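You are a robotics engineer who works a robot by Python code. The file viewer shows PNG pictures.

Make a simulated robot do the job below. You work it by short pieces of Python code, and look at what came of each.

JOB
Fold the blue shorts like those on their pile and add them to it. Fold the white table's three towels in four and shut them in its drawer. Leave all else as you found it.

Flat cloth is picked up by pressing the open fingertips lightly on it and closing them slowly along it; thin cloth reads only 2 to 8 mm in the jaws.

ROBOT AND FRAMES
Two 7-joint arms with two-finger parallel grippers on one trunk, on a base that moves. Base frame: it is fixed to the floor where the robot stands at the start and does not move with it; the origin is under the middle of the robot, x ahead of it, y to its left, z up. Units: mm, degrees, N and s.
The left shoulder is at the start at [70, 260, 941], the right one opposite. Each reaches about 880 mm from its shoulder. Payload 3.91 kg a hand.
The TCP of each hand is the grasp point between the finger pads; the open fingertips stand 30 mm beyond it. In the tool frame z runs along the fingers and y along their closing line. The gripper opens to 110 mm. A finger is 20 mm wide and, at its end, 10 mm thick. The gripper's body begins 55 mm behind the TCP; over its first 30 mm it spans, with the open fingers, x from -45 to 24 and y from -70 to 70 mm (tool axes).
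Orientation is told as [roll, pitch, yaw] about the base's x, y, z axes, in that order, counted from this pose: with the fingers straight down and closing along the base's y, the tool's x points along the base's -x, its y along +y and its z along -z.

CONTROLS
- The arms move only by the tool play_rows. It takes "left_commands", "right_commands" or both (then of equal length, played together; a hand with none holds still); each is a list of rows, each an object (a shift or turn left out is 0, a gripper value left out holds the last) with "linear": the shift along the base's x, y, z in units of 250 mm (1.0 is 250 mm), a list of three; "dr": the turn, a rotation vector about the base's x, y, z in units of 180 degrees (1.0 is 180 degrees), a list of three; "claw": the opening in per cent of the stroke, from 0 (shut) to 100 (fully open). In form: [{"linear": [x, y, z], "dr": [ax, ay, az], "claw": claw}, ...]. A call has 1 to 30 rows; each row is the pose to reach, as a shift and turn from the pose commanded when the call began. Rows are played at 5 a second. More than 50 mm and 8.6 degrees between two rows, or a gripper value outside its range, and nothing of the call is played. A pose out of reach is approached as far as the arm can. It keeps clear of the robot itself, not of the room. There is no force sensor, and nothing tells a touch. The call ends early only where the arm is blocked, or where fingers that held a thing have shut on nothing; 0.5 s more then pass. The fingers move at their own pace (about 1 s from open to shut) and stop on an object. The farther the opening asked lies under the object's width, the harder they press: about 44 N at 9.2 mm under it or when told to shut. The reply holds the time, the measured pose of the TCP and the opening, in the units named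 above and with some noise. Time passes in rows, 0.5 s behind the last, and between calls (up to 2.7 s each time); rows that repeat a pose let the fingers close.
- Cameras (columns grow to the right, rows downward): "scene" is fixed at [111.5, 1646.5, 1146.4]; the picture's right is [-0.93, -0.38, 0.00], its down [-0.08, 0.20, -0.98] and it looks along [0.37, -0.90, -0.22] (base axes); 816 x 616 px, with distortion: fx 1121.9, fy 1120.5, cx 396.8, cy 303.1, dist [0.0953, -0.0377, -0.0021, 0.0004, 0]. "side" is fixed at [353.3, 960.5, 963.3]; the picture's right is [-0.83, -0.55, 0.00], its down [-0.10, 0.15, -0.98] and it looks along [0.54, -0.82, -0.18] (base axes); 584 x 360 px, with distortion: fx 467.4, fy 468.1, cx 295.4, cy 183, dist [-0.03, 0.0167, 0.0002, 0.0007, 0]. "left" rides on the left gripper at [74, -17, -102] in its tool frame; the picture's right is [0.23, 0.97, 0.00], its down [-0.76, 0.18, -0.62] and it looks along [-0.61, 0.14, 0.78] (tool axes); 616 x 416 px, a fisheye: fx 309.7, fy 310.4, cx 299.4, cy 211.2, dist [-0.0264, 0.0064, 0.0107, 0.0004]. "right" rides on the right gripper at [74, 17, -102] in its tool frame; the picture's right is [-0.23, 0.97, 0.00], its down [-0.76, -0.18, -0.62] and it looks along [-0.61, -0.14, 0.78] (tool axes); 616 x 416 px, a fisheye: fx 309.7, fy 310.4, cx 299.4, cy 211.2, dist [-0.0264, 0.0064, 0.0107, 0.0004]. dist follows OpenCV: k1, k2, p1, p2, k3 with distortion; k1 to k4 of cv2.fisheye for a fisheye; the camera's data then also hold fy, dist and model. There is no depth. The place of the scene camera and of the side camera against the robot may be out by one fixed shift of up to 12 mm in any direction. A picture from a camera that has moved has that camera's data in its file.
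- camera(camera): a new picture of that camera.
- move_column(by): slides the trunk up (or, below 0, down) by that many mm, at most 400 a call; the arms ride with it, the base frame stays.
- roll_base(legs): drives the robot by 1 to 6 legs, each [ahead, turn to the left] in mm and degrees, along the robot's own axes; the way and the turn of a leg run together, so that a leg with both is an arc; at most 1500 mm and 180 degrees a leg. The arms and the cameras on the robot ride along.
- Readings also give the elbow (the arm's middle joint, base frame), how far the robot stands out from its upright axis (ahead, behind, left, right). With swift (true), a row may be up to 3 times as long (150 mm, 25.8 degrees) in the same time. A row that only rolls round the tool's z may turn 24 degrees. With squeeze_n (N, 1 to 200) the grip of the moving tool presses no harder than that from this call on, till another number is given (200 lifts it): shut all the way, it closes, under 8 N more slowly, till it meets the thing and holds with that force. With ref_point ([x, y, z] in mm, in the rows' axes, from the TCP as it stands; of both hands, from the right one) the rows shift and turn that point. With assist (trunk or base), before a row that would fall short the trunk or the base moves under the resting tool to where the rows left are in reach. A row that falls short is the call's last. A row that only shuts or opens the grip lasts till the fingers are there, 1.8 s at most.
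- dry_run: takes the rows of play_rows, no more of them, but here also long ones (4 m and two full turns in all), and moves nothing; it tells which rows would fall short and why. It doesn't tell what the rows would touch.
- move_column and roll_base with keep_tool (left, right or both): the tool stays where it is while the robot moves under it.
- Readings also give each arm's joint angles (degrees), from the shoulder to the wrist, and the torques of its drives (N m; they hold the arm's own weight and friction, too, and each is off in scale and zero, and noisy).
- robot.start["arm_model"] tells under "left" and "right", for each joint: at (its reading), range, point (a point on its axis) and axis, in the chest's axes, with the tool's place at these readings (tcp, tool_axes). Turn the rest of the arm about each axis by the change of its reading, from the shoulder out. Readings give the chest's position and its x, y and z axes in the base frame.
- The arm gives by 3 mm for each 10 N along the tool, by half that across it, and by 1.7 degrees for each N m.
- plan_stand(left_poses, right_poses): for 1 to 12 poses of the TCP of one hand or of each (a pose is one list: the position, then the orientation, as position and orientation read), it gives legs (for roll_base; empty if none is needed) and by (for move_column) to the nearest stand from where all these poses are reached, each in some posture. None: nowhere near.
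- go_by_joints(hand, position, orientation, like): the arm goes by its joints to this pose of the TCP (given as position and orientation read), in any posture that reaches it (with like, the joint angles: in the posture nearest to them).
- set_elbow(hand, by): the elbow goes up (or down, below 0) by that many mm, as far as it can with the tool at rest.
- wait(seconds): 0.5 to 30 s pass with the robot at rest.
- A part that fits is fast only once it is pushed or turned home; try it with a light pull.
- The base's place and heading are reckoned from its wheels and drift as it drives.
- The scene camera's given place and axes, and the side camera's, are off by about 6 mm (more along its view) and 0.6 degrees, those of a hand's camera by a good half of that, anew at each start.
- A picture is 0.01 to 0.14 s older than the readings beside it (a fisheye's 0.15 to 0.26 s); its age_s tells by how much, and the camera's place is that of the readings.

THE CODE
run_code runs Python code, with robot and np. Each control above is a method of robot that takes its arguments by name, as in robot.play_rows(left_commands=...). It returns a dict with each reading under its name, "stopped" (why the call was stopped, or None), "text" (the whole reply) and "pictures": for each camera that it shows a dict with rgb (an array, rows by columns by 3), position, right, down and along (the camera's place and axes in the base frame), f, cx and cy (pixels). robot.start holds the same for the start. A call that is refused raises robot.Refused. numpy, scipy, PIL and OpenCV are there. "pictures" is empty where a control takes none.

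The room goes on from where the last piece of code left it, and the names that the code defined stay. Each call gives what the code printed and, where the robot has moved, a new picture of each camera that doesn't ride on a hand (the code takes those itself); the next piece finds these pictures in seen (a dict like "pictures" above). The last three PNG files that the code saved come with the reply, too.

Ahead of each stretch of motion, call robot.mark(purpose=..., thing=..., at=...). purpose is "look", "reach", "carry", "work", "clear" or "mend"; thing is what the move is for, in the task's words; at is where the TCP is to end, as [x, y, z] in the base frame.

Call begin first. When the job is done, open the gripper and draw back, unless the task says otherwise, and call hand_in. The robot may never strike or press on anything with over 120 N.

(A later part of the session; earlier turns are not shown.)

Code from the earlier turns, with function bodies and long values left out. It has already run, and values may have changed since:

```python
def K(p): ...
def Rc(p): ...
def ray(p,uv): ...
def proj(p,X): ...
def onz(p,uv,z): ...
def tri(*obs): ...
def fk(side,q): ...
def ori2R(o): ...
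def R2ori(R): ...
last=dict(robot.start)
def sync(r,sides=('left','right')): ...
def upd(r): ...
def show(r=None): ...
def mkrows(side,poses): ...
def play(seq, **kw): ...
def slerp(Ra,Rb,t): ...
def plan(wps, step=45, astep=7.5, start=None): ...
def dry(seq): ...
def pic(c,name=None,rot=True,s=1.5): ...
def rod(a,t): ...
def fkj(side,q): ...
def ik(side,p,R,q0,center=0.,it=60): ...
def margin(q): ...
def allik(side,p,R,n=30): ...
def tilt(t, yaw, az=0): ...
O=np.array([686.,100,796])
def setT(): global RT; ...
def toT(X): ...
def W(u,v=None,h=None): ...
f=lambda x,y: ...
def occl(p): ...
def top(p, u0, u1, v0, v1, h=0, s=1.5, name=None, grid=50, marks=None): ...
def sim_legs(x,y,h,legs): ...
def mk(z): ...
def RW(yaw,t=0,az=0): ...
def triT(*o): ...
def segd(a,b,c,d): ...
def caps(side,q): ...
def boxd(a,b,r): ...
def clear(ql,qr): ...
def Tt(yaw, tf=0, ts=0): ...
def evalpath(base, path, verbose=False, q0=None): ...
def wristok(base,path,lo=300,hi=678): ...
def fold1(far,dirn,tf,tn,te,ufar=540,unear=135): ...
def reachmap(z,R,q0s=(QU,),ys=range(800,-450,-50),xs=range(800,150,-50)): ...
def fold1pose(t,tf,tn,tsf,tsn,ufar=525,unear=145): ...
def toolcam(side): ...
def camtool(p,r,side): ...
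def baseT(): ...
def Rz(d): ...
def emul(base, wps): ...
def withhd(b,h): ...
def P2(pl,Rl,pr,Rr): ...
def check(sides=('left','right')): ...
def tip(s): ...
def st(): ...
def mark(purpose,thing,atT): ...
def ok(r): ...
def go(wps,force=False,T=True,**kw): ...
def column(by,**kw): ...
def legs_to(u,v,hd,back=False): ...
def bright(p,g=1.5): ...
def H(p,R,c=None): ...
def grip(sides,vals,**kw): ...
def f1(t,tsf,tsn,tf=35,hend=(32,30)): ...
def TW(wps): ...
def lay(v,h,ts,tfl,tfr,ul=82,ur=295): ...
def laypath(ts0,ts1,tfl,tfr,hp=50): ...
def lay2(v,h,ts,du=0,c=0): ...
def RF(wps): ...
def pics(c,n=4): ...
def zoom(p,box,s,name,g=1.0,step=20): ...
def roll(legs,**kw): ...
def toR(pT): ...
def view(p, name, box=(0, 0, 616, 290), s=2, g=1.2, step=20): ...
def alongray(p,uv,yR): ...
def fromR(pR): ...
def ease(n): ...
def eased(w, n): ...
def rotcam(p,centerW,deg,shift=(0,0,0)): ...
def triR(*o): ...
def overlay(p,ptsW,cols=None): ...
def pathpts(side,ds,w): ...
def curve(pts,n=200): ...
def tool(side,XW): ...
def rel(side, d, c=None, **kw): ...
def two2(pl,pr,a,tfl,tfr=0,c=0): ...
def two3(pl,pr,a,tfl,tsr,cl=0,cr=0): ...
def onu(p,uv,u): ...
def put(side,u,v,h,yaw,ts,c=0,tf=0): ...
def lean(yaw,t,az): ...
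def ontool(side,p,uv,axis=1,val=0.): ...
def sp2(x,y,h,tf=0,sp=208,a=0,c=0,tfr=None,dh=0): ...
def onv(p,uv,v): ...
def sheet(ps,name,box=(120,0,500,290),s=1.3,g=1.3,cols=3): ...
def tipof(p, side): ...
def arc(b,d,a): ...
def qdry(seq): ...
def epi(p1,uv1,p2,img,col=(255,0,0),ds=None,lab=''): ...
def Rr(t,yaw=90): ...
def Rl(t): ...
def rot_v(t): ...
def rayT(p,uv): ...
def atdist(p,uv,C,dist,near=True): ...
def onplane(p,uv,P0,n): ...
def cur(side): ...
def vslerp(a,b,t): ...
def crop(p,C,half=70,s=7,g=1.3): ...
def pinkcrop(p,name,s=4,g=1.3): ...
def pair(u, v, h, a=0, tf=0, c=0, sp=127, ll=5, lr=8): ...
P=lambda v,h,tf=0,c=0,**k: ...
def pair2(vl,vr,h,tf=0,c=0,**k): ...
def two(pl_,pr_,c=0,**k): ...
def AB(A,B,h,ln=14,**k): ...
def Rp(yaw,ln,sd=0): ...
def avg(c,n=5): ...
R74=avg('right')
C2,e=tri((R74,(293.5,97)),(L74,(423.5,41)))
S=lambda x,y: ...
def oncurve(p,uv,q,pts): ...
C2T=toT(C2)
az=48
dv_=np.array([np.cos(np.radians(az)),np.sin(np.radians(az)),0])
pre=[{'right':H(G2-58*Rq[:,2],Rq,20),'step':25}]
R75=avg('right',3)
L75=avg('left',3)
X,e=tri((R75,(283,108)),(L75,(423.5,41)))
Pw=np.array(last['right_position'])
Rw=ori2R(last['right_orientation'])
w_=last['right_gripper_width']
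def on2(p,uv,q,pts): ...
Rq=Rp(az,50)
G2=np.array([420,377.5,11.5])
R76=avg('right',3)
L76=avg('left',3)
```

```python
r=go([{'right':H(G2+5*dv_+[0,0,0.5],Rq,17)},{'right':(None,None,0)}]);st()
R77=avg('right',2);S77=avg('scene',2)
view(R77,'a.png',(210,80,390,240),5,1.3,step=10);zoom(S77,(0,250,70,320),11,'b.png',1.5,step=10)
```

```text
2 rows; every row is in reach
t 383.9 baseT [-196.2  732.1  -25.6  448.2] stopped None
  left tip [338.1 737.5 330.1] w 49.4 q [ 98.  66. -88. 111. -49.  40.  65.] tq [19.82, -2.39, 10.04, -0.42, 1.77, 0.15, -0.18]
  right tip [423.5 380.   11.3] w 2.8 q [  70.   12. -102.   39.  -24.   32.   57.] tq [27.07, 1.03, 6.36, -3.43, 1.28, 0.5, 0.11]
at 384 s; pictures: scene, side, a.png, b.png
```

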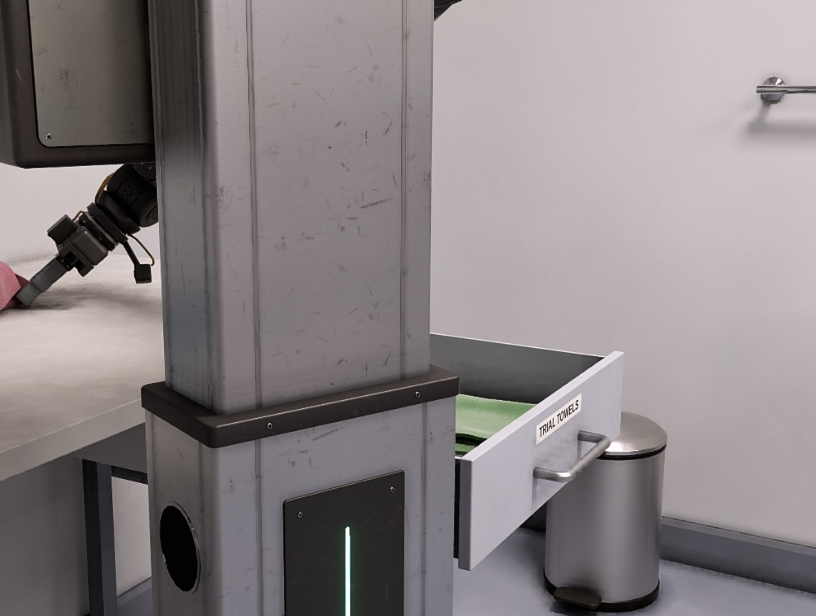

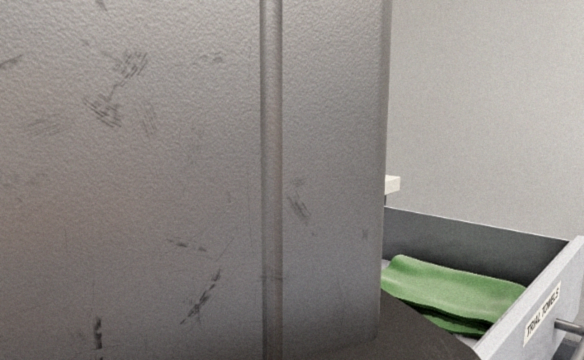

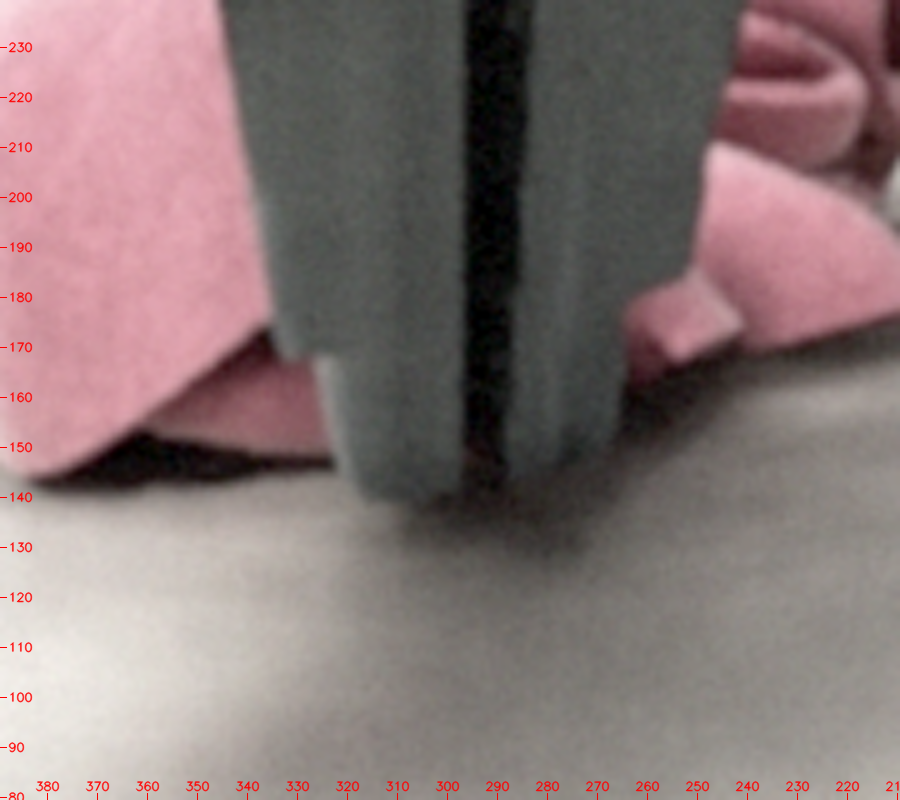

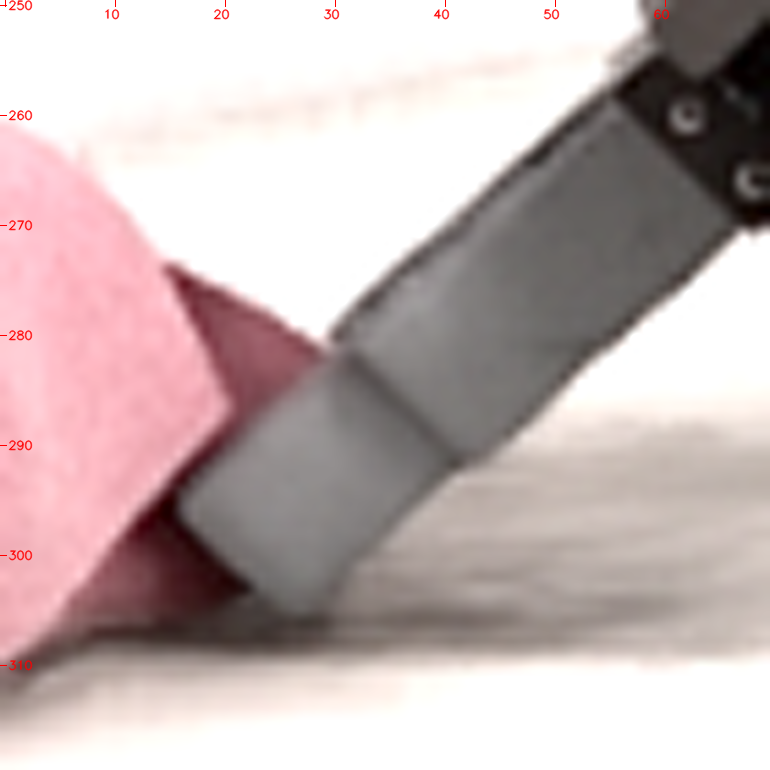

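```python
lf=[{'right':H([408,366,55],Rp(48,45),0),'step':18},{'right':H([390,385,220],Rp(54,25),0),'step':32}]+RF([{'right':H([500,-90,540],Tt(90),0),'step':36}])
mark('carry','pink towel',fromR([500,-90,570]))
r=go(lf);st()
```

```text
20 rows; every row is in reach
t 388.4 baseT [-196.5  733.7  -25.6  448.4] stopped None
  left tip [337.9 738.9 330.2] w 49.4 q [ 98.  66. -88. 111. -49.  40.  65.] tq [19.57, -3.05, 9.68, -0.23, 1.91, 0.07, -0.16]
  right tip [216.5 435.7 540.4] w 2.6 q [ 152.   -4. -135.   72.  -73.   73.   60.] tq [17.2, 7.15, 1.95, -10.03, 0.1, 0.13, 0.04]
at 389 s; pictures: scene, side
```

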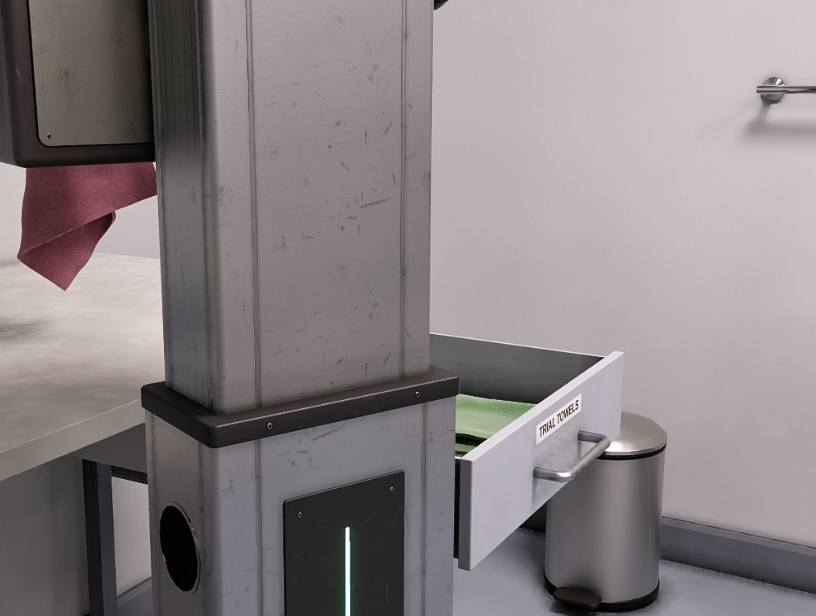

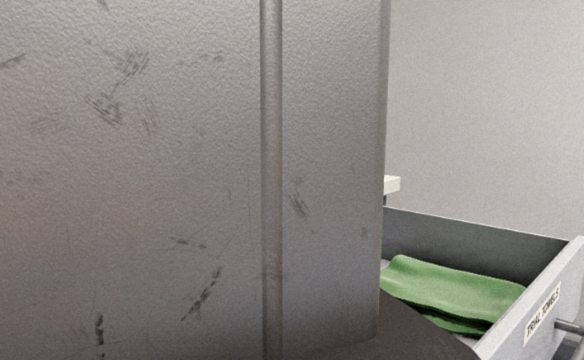

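```python
L78=pic('left');R78=pic('right');view(L78,'a.png',(150,0,480,290),3,1.2,step=10);view(R78,'b.png',(100,0,500,290),2.5,1.1,step=10)
```

```text
at 391 s; pictures: a.png, b.png
```

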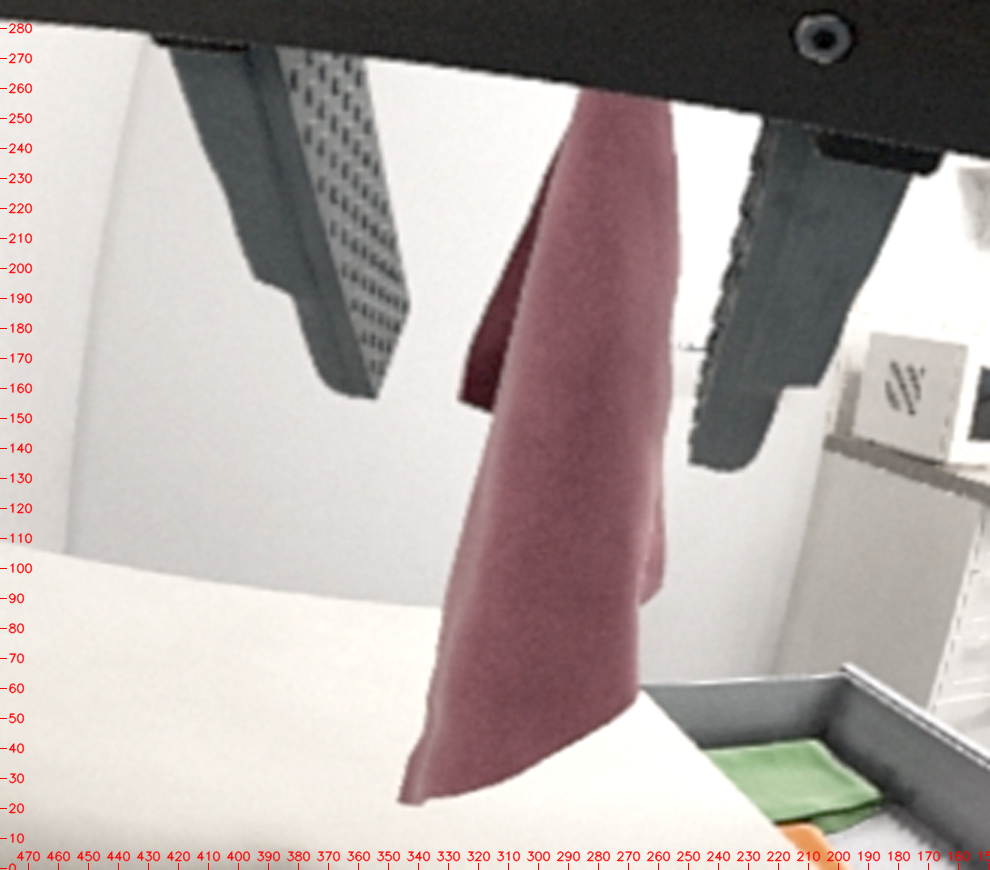

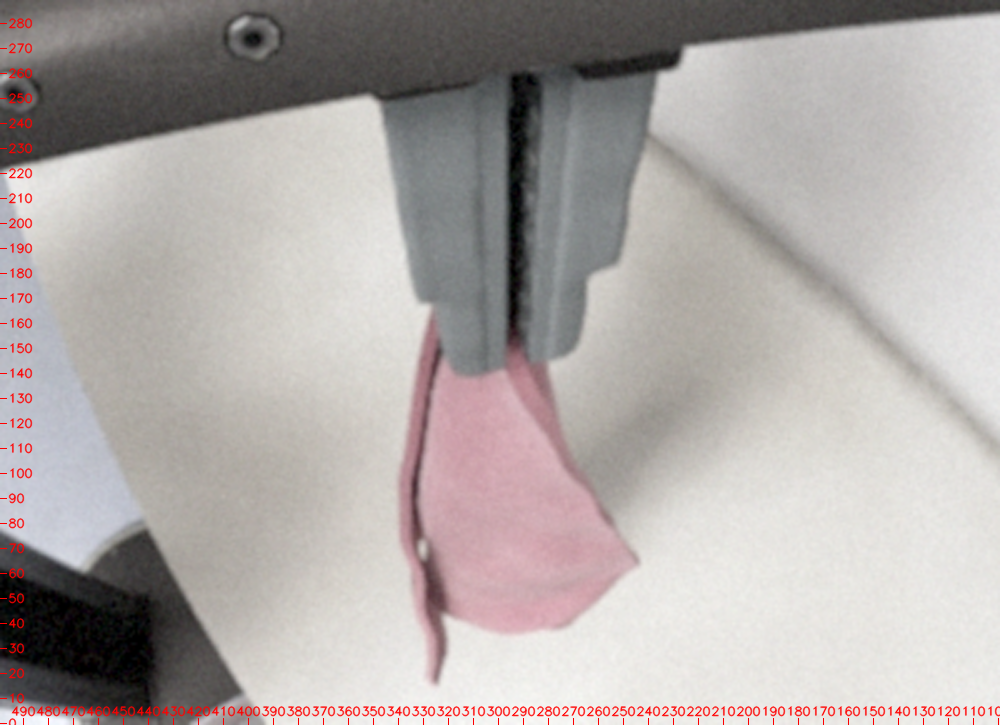

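```python
L79=pic('left');R79=pic('right');S79=pic('scene')
view(L79,'a.png',(230,0,380,270),3.3,1.5,step=10);view(R79,'b.png',(220,0,370,170),5,1.0,step=10);zoom(S79,(0,150,170,310),5,'c.png',1.5,step=10)
tr=toR(tip('right'));print(tr)
for a,b in (((326,156),(244,65)),((260,92),(326,16))):
    X,e=triR((L78,a),(R78,b));print(X,e,np.linalg.norm(X-tr))
```

```text
[501.1 -90.6 540.4]
[ 564.7 -106.3  274. ] [4.0, 5.1] 274.33611878938854
[ 440.1 -137.5  177.7] [5.2, 6.0] 370.76970919909735
at 395 s; pictures: a.png, b.png, c.png
```

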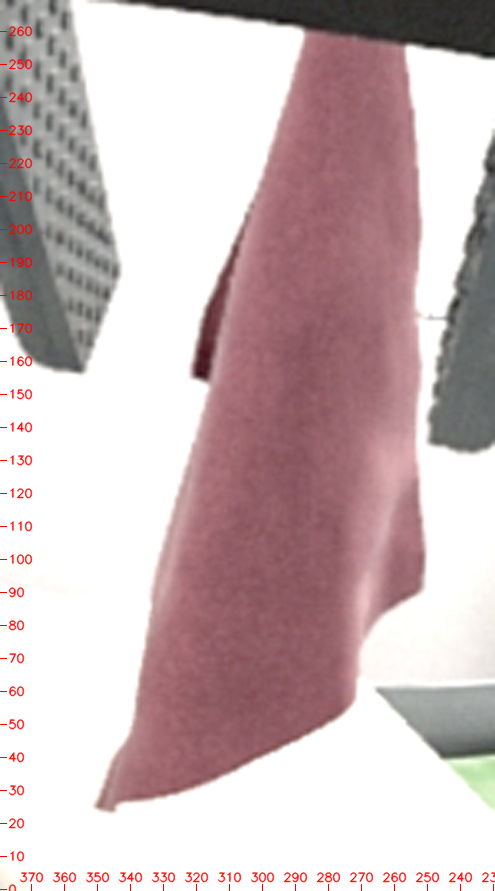

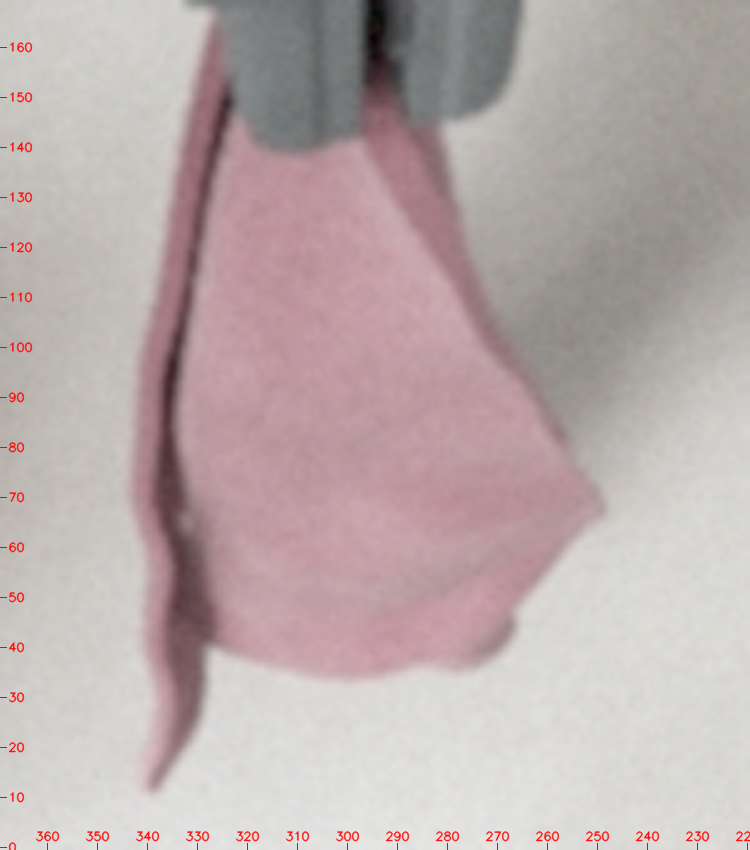

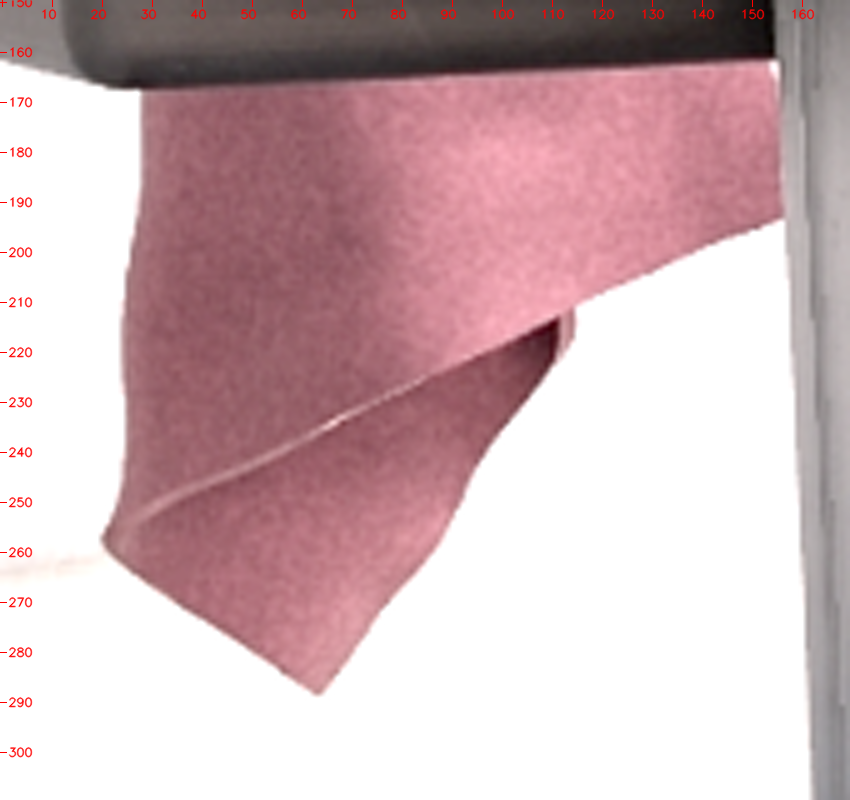

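```python
L80=pic('left');R80=pic('right')
view(L80,'a.png',(290,130,350,230),8,1.7,step=10);view(R80,'b.png',(220,0,370,170),5,1.0,step=10)
```

```text
at 396 s; pictures: a.png, b.png
```

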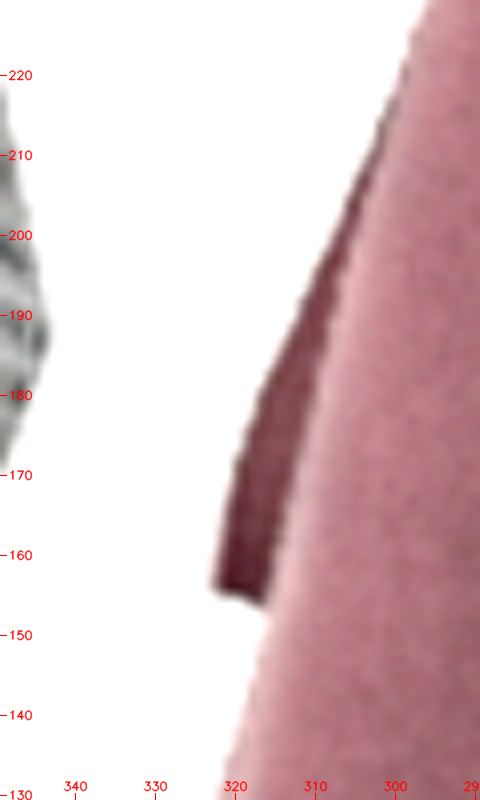

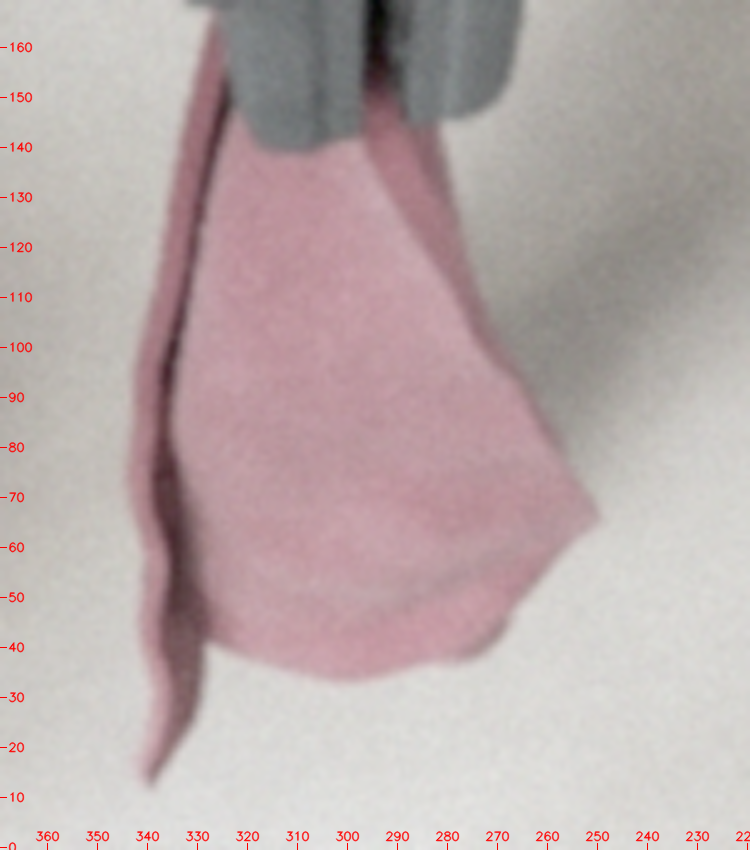

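```python
B,e=triR((L80,(323,156)),(R80,(249.5,66)));A_=tr+[0,0,25];LB=np.linalg.norm(B-A_);print(B,e,LB)
def rayR(p,uv):
    o,d=rayT(p,uv);return toR(o),Rz(-baseT()[2])@d
def edgept(p,uv,A,B):
    o,d=rayR(p,uv);ts=np.linspace(200,700,1001);X=o+np.outer(ts,d)
    f=np.linalg.norm(X-A,axis=1)**2-np.linalg.norm(B-A)**2-np.linalg.norm(X-B,axis=1)**2
    i=np.argmin(np.abs(f));return X[i]
for uv in ((258,57),(266,48),(272,39),(285,37),(300,34),(325,41)):
    X=edgept(R80,uv,A_,B);print(uv,X.round(),np.linalg.norm(X-B).round(),np.degrees(np.arctan2(*(B-X)[[1,0]])).round())
for uv in ((262,89),(275,105)):
    o,d=rayR(R80,uv)
    print(uv,[ (o+d*(h-o[2])/d[2]).round().tolist() for h in (300,330,360,400)])
```

```text
[ 558.6 -103.   275.2] [3.6, 4.6] 296.10135932827745
(258, 57) [ 551. -111.  274.] 11.0 44.0
(266, 48) [ 538. -119.  272.] 26.0 38.0
(272, 39) [ 528. -129.  270.] 40.0 40.0
(285, 37) [ 512. -127.  267.] 53.0 27.0
(300, 34) [ 493. -126.  263.] 71.0 19.0
(325, 41) [ 463. -109.  256.] 97.0 4.0
(262, 89) [[553.0, -73.0, 300.0], [548.0, -81.0, 330.0], [542.0, -88.0, 360.0], [535.0, -98.0, 400.0]]
(275, 105) [[543.0, -48.0, 300.0], [538.0, -58.0, 330.0], [534.0, -67.0, 360.0], [527.0, -80.0, 400.0]]
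at 396 s; pictures: none, as the robot has not moved
```

```python
Bp=np.r_[tr[:2],0]+Rz(75)@(B-np.r_[tr[:2],0]);print(Bp)
Rla=Rz(25)@Tt(-90,0,-84);zl=Rla[:,2]
preL=Bp+[0,0,13]-58*zl
wR=RF([{'right':H([500,-90,540],Tt(165),0),'left':H(preL,Rla,32)}])
chk=RF([{'left':H(Bp+[0,0,13]+32*zl,Rla,32)}])
print(qdry(plan(TW(wR+chk))))
mark('reach','pink towel',fromR(Bp))
r=go(eased(wR[0],16),T=False);st()
```

```text
[527.9 -38.3 275.2]
every row is in reach
16 rows; every row is in reach
t 399.5 baseT [-196.1  732.4  -25.6  448.1] stopped None
  left tip [263.5 529.3 294.6] w 35.4 q [ 64.  46. -84. 127.  -1. -16.  69.] tq [20.33, 4.66, 9.43, 3.64, 2.49, 0.28, -0.27]
  right tip [216.8 436.1 540. ] w 2.5 q [ 155.   -4. -139.   76.  -60.   75.   -5.] tq [17.49, 6.83, 2.07, -10.09, 0.11, 0.01, 0.06]
at 400 s; pictures: scene, side
```

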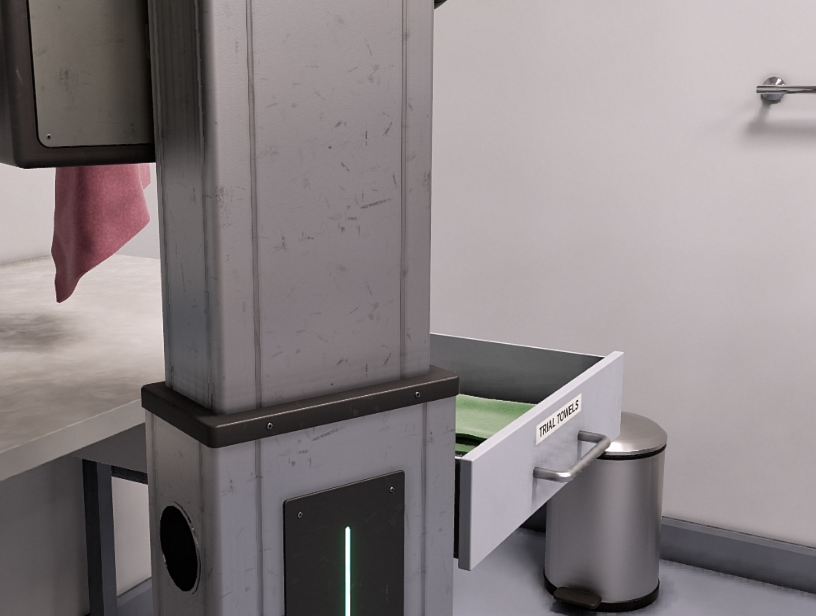

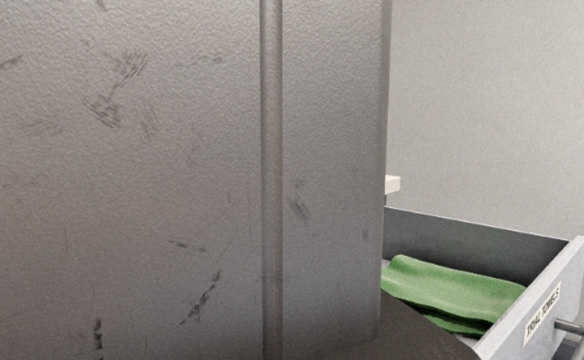

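```python
L81=pic('left');R81=pic('right')
view(overlay(L81,*pathpts('left',(58,90),last['left_gripper_width'])),'a.png',(170,0,450,290),3,1.6,step=10);view(R81,'b.png',(150,0,400,200),4,1.0,step=10)
```

```text
at 401 s; pictures: a.png, b.png
```

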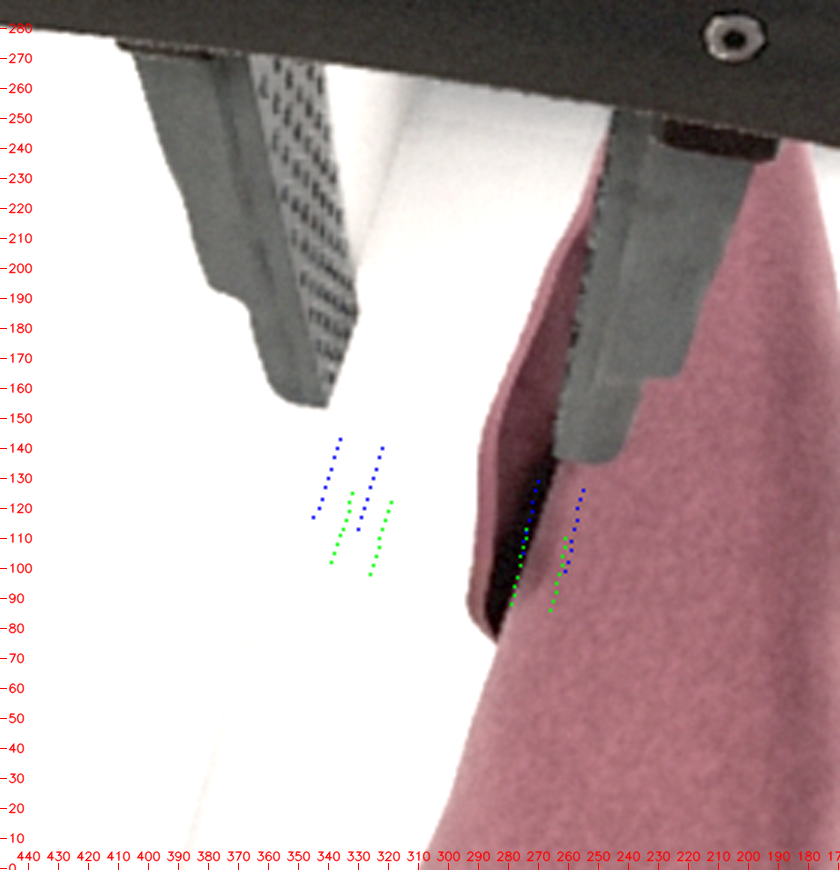

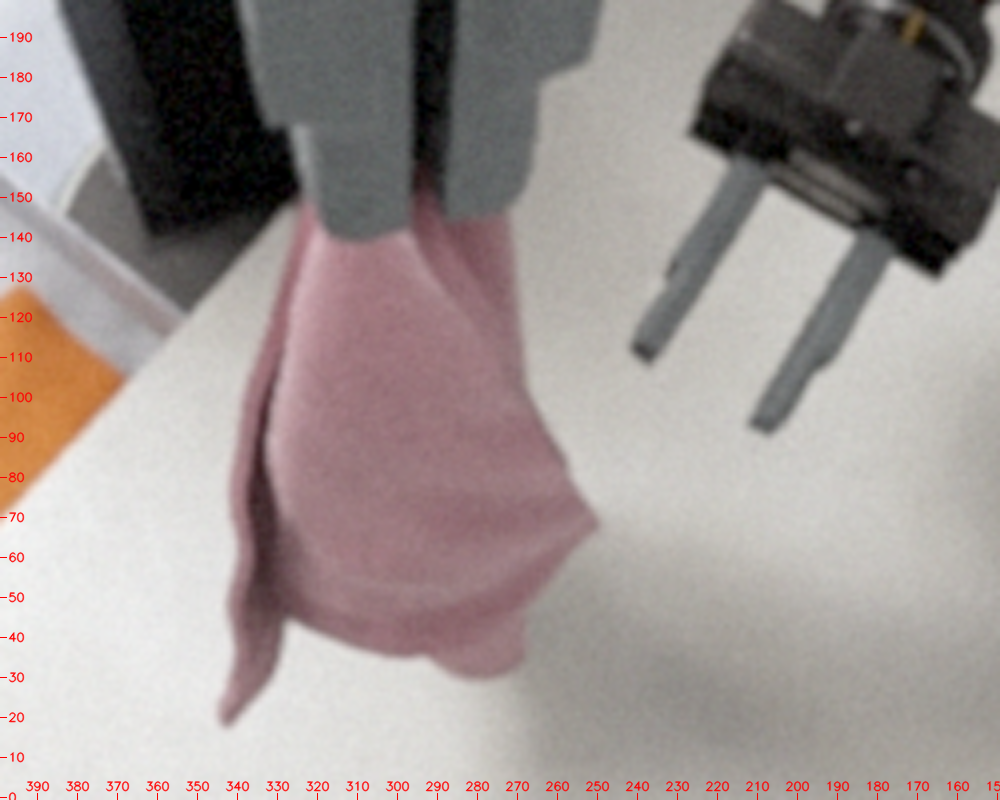

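```python
L82=pic('left');R82=pic('right')
view(L82,'a.png',(240,50,340,170),7,1.6,step=10);view(R82,'b.png',(190,20,300,130),7,1.0,step=10)
Pw=np.array(last['left_position']);Rw=ori2R(last['left_orientation']);w_=last['left_gripper_width']
for y in (-w_/2-5,w_/2+5): print(y,proj(R82,Pw+Rw@[0,y,30]).round(1))
X,e=tri((L81,(291,89)),(R81,(250,68)));print(tool('left',X).round(1),e)
```

```text
-22.7 [241.7 112.4]
22.7 [212.5  94.5]
[21.9 -4.7 51.8] [9.5, 4.3]
at 401 s; pictures: a.png, b.png
```

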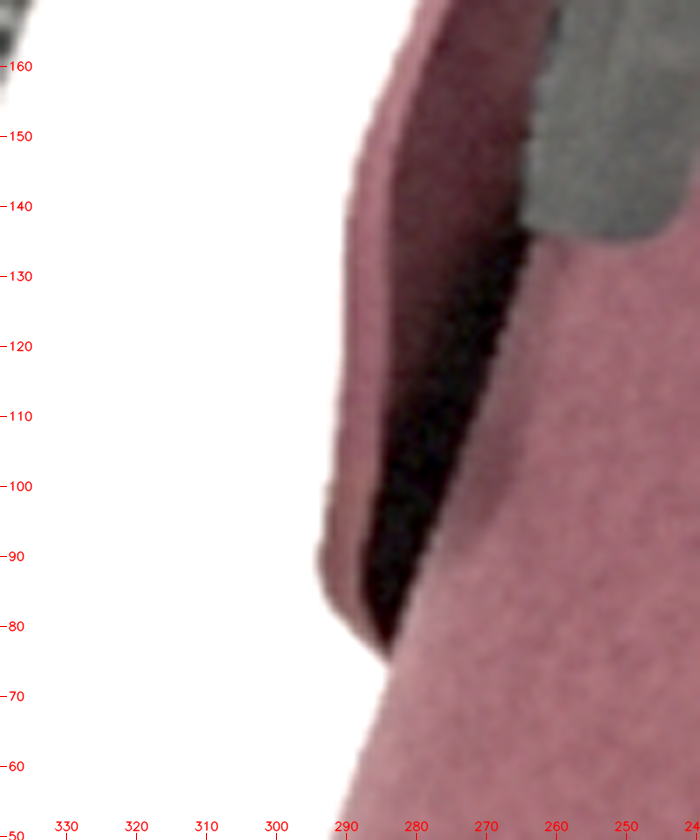

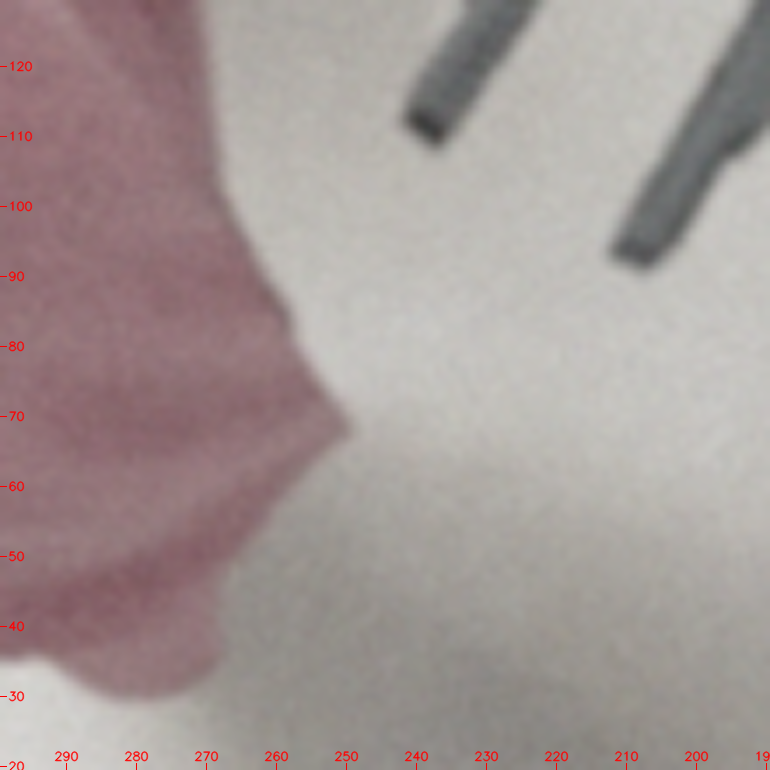

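```python
X,e=tri((L82,(291,89)),(R82,(252.6,69)));tb=tool('left',X);print(tb.round(1),e)
print([ontool('left',L82,(291,89),2,z).round(1) for z in (50,55,60)],[ontool('right',R82,(252.6,69),2,z).round(1) for z in (265,)])
tL,RL=cur('left');BT=tL+RL@np.array([tb[0],ontool('left',L82,(291,89),2,tb[2])[1],tb[2]])
Rn=Rz(-9)@RL
print('y dir',RL[:,1].round(2),'z',RL[:,2].round(2),Rn[:,2].round(2))
g=BT+Rn@[-12,2.5,29]
w=[{'left':H(g-48*Rn[:,2],Rn,23),'step':14},{'left':H(g,Rn,23),'step':12}]
print(qdry(plan(TW(w))))
```

```text
[21.7 -6.5 52.5] [6.5, 2.9]
[array([ 22.5, -10.5,  50. ]), array([ 21.1, -10.3,  55. ]), array([ 19.7, -10.2,  60. ])] [array([  6.1, -60.4, 265. ])]
y dir [ 1. -0. -0.] z [-0.  -1.  -0.1] [-0.2 -1.  -0.1]
every row is in reach
at 401 s; pictures: scene, side
```

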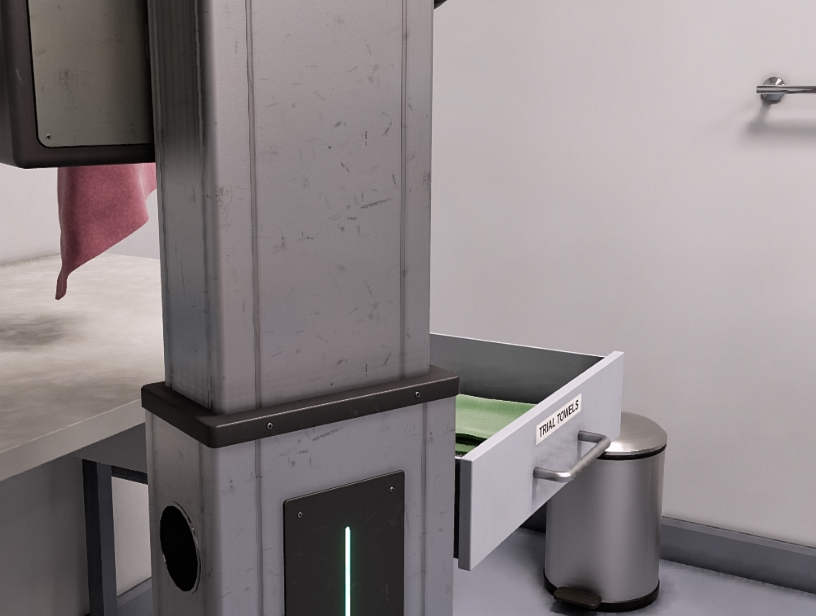

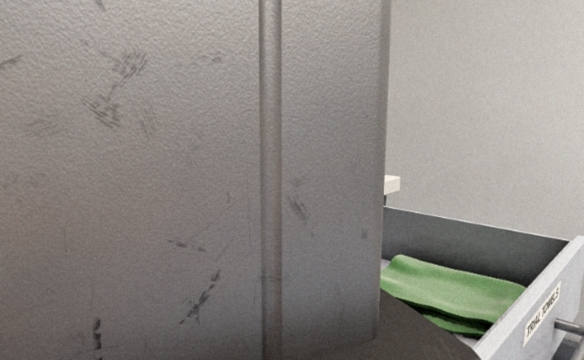

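```python
g=BT+Rn@[-12,3,29]
r=go([{'left':H(g-46*Rn[:,2],Rn,24),'step':12}])
L83=pic('left');R83=pic('right')
view(overlay(L83,*pathpts('left',(0,17,46),last['left_gripper_width'])),'a.png',(220,50,380,210),5.5,1.6,step=10);view(R83,'b.png',(190,20,300,130),7,1.0,step=10)
```

```text
4 rows; every row is in reach
at 402 s; pictures: scene, side, a.png, b.png
```

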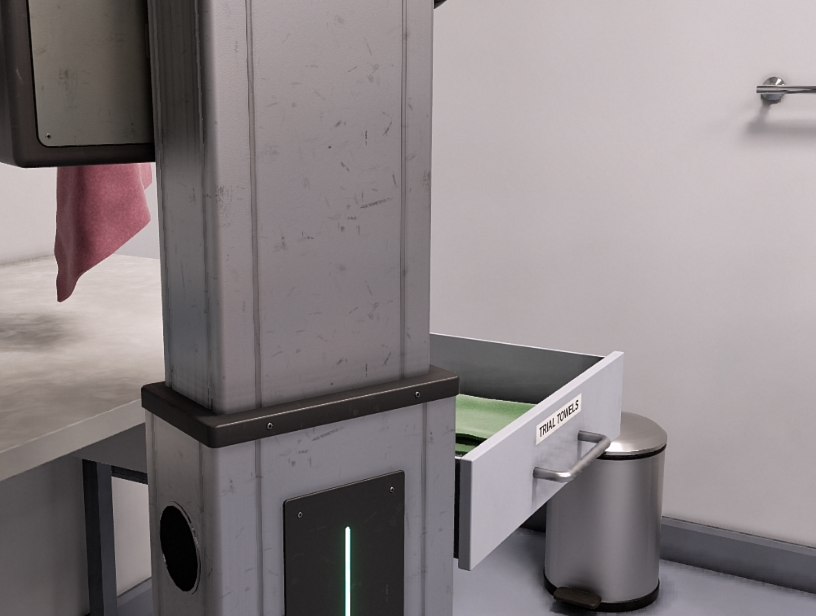

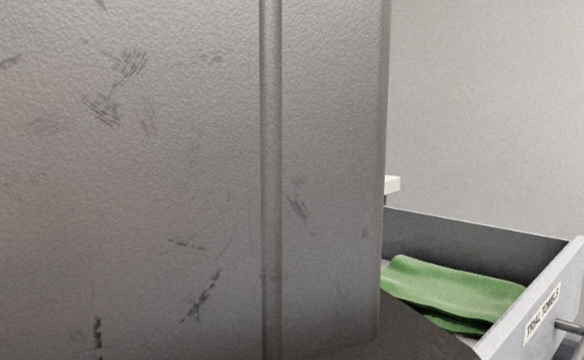

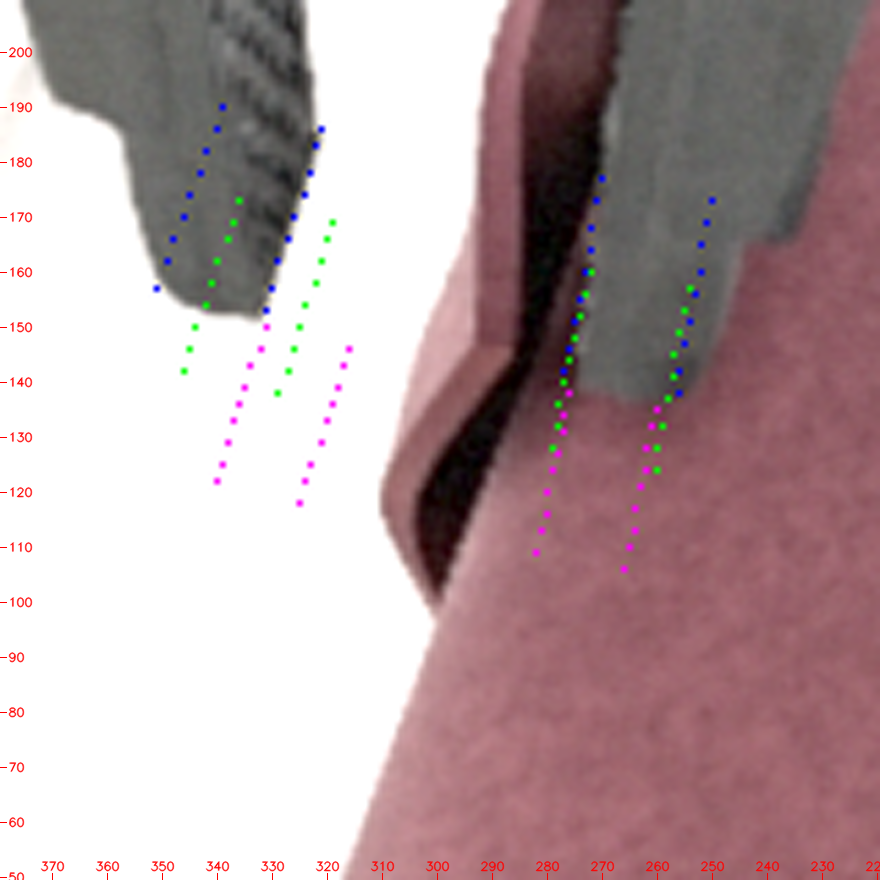

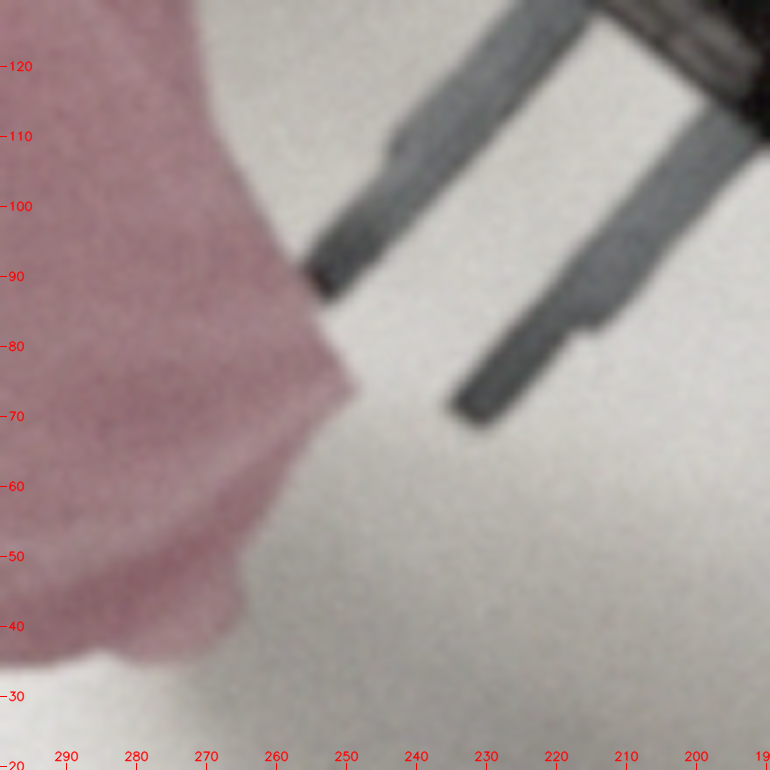

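```python
X,e=tri((L83,(289,146)),(R83,(251.6,75)));tb=tool('left',X);print(tb.round(1),e)
d=[tb[0]-12,-2.5,tb[2]+28];print(d)
r=go([rel('left',[d[0],d[1],6],24,n=1),rel('left',d,24,step=11)],T=False)
L84=pic('left')
r=go([{'left':(None,None,0)}]);st()
L85=pic('left');R85=pic('right')
sheet([L84,L85],'a.png',(200,40,400,270),3,1.7,2);view(R85,'b.png',(190,20,340,150),6,1.0,step=10)
```

```text
[ 4.1 -3.4  9.8] [6.5, 2.5]
[np.float64(-7.868322151534998), -2.5, np.float64(37.82853702271702)]
4 rows; every row is in reach
1 rows; every row is in reach
t 405.7 baseT [-196.1  732.2  -25.6  448.4] stopped None
  left tip [249.2 456.9 284.4] w 2.4 q [ 67.  35. -85. 114.  -4.  -6.  70.] tq [24.45, 1.48, 10.04, 3.09, 2.46, 0.21, -0.21]
  right tip [216.4 435.5 539.5] w 2.5 q [ 155.   -4. -139.   76.  -60.   75.   -5.] tq [17.47, 6.94, 2.42, -10.11, 0.09, 0.05, 0.05]
at 407 s; pictures: scene, side, a.png, b.png
```

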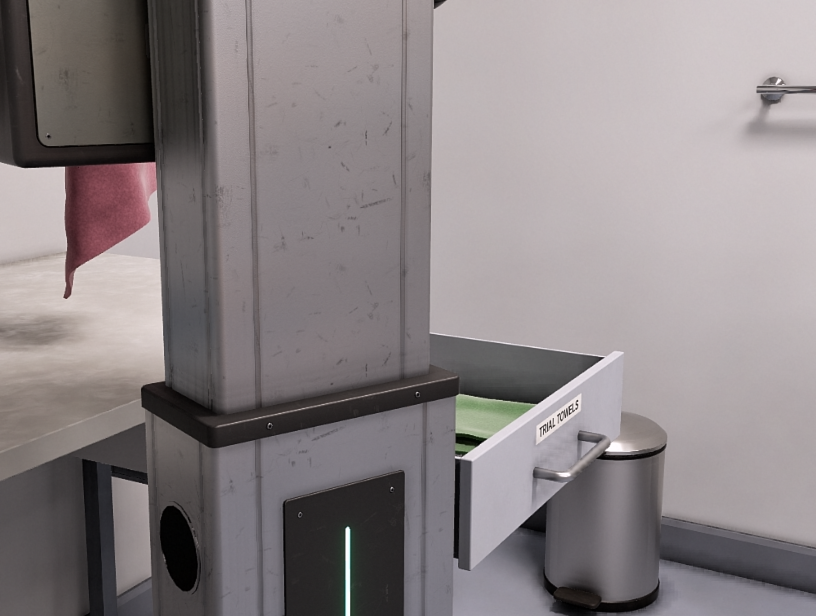

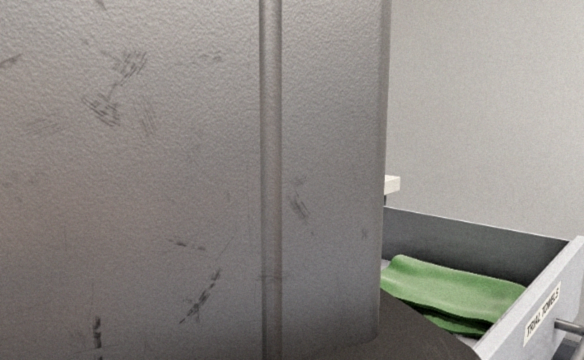

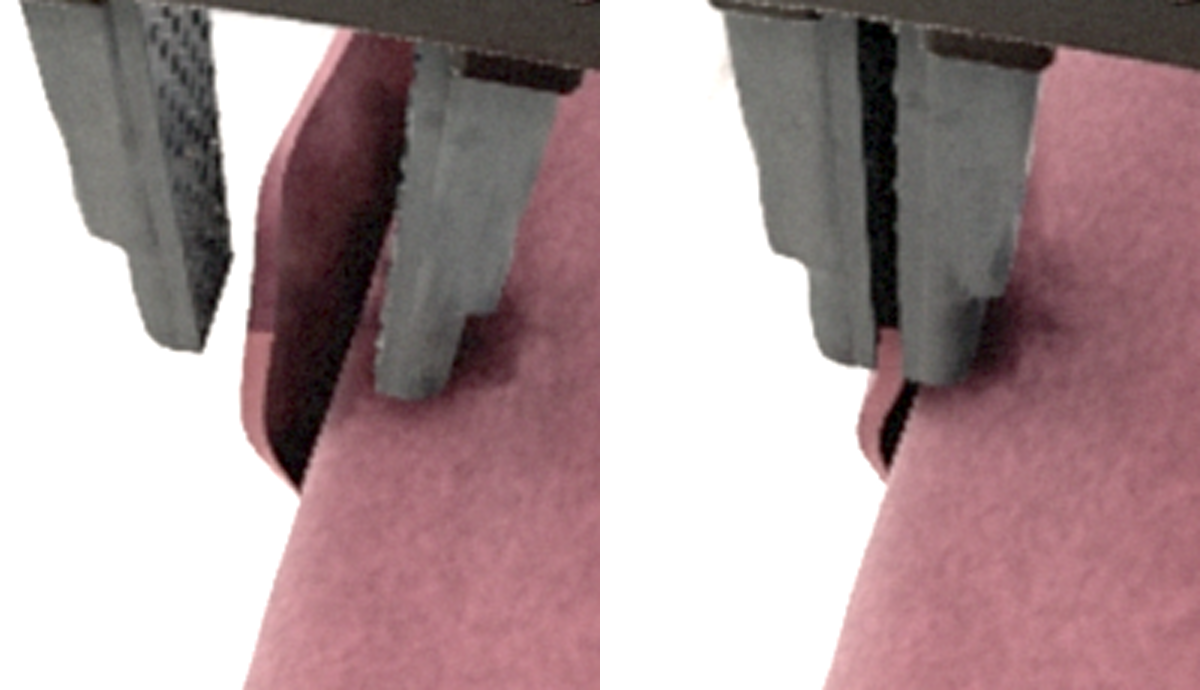

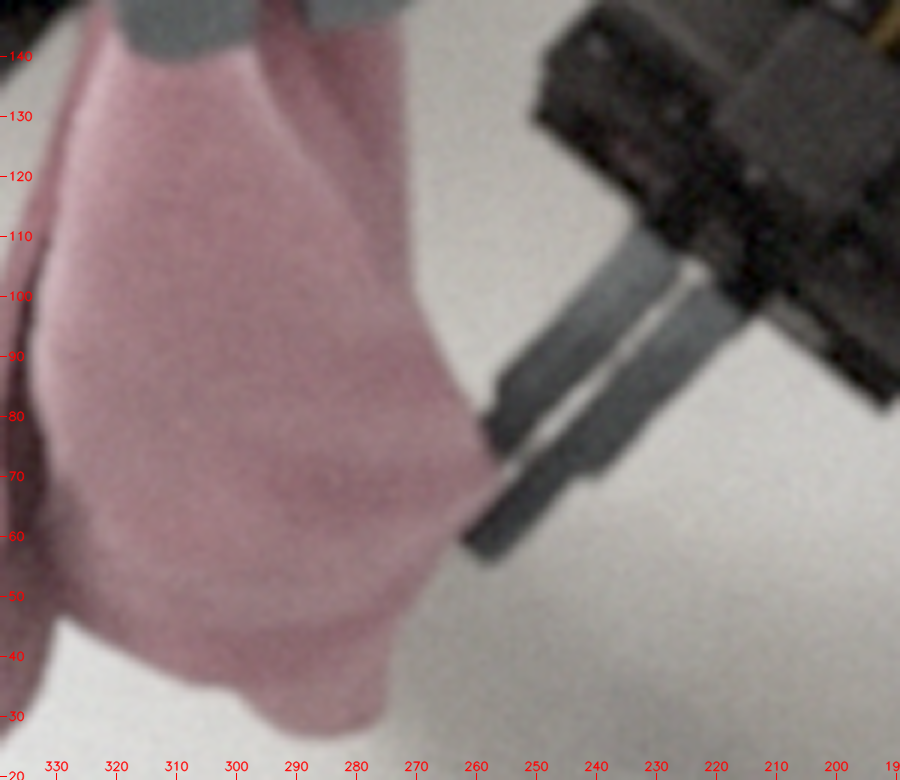

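```python
Ry=lambda t:rod(np.array([0,-1.,0]),np.radians(t))
def sp3(x,y,h,tf=0,th=55,sp=254,c=0,off=(0,12),tfl=None,**k):
    return RF([dict(left=H([x,y+sp/2,h],Ry(tf if tfl is None else tfl)@Tt(-90,0,-4),c),right=H([x+off[0],y-sp/2,h+off[1]],Ry(tf)@Tt(270,0,th),c),**k)])[0]
tL,RL=cur('left');tR,RR=cur('right')
e_=sp3(430,-15,470);tL1=e_['left'][0]+30*e_['left'][1][:,2];tR1=e_['right'][0]+30*e_['right'][1][:,2]
s0=tL-tR;s1=tL1-tR1;spread=[];N=19
for t in ease(N):
    pr_=tR*(1-t)+tR1*t;s=vslerp(s0,s1,t)*(np.linalg.norm(s0)*(1-t)+np.linalg.norm(s1)*t-14*np.sin(np.pi*t))
    Rr_=Rz(baseT()[2])@Tt(165+105*t,0,55*t**1.5)
    spread.append({'left':H(pr_+s,slerp(RL,e_['left'][1],t),0),'right':H(pr_,Rr_,0),'astep':8.5,'step':49})
print(len(plan(TW(spread))['left']),qdry(plan(TW(spread))))
yc=-15
layp=[sp3(400,yc,440),sp3(505,yc,350,5),sp3(640,yc,255,15),sp3(755,yc,175,25)]
backp=[sp3(690,yc,195,26),sp3(600,yc,135,28),sp3(478,yc,20,28,off=(-12,0)),sp3(450,yc,45,22,off=(-12,0))]
big=lambda ws:[dict(w,step=200,astep=30,n=1) for w in ws]
seq=plan(TW(big([spread[6],spread[12],spread[-1]]+layp+backp)));print(len(seq['left']),qdry(seq))
pin=RF([{'left':H([480,150,150],Tt(-130),60),'right':H([600,-200,150],Tt(220),60)},{'left':H([490,yc,60],Tt(-180),60),'right':H([640,yc,60],Tt(180),60)},{'left':H([490,yc,4],Tt(-180),60),'right':H([640,yc,4],Tt(180),60)},{'left':H([490,yc,200],Tt(-180),0),'right':H([640,yc,200],Tt(180),0)},{'left':H([565-53,yc+53,200],Tt(-225),0),'right':H([565+53,yc-53,200],Tt(135),0)},{'left':H([565,75,200],Tt(-270),0),'right':H([565,-75,200],Tt(90),0)}])
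seq=plan(TW(big([spread[6],spread[12],spread[-1],backp[-1]]+pin)));print(len(seq['left']),qdry(seq))
```

```text
25 every row is in reach
14 every row is in reach
20 left hand would fall short: row 16, 20 (row 16: the arm would meet the other arm; short by 147.0 mm and 0.0 degrees; another posture of the arm reaches the last pose; with assist the robot looks for a place from which the rows are in reach)
right hand would fall short: row 14, 15, 16 (row 14: the arm would meet the other arm; short by 22.0 mm and 4.0 degrees; another posture of the arm reaches the last pose; with assist the robot looks for a place from which the rows are in reach)
at 407 s; pictures: scene, side
```

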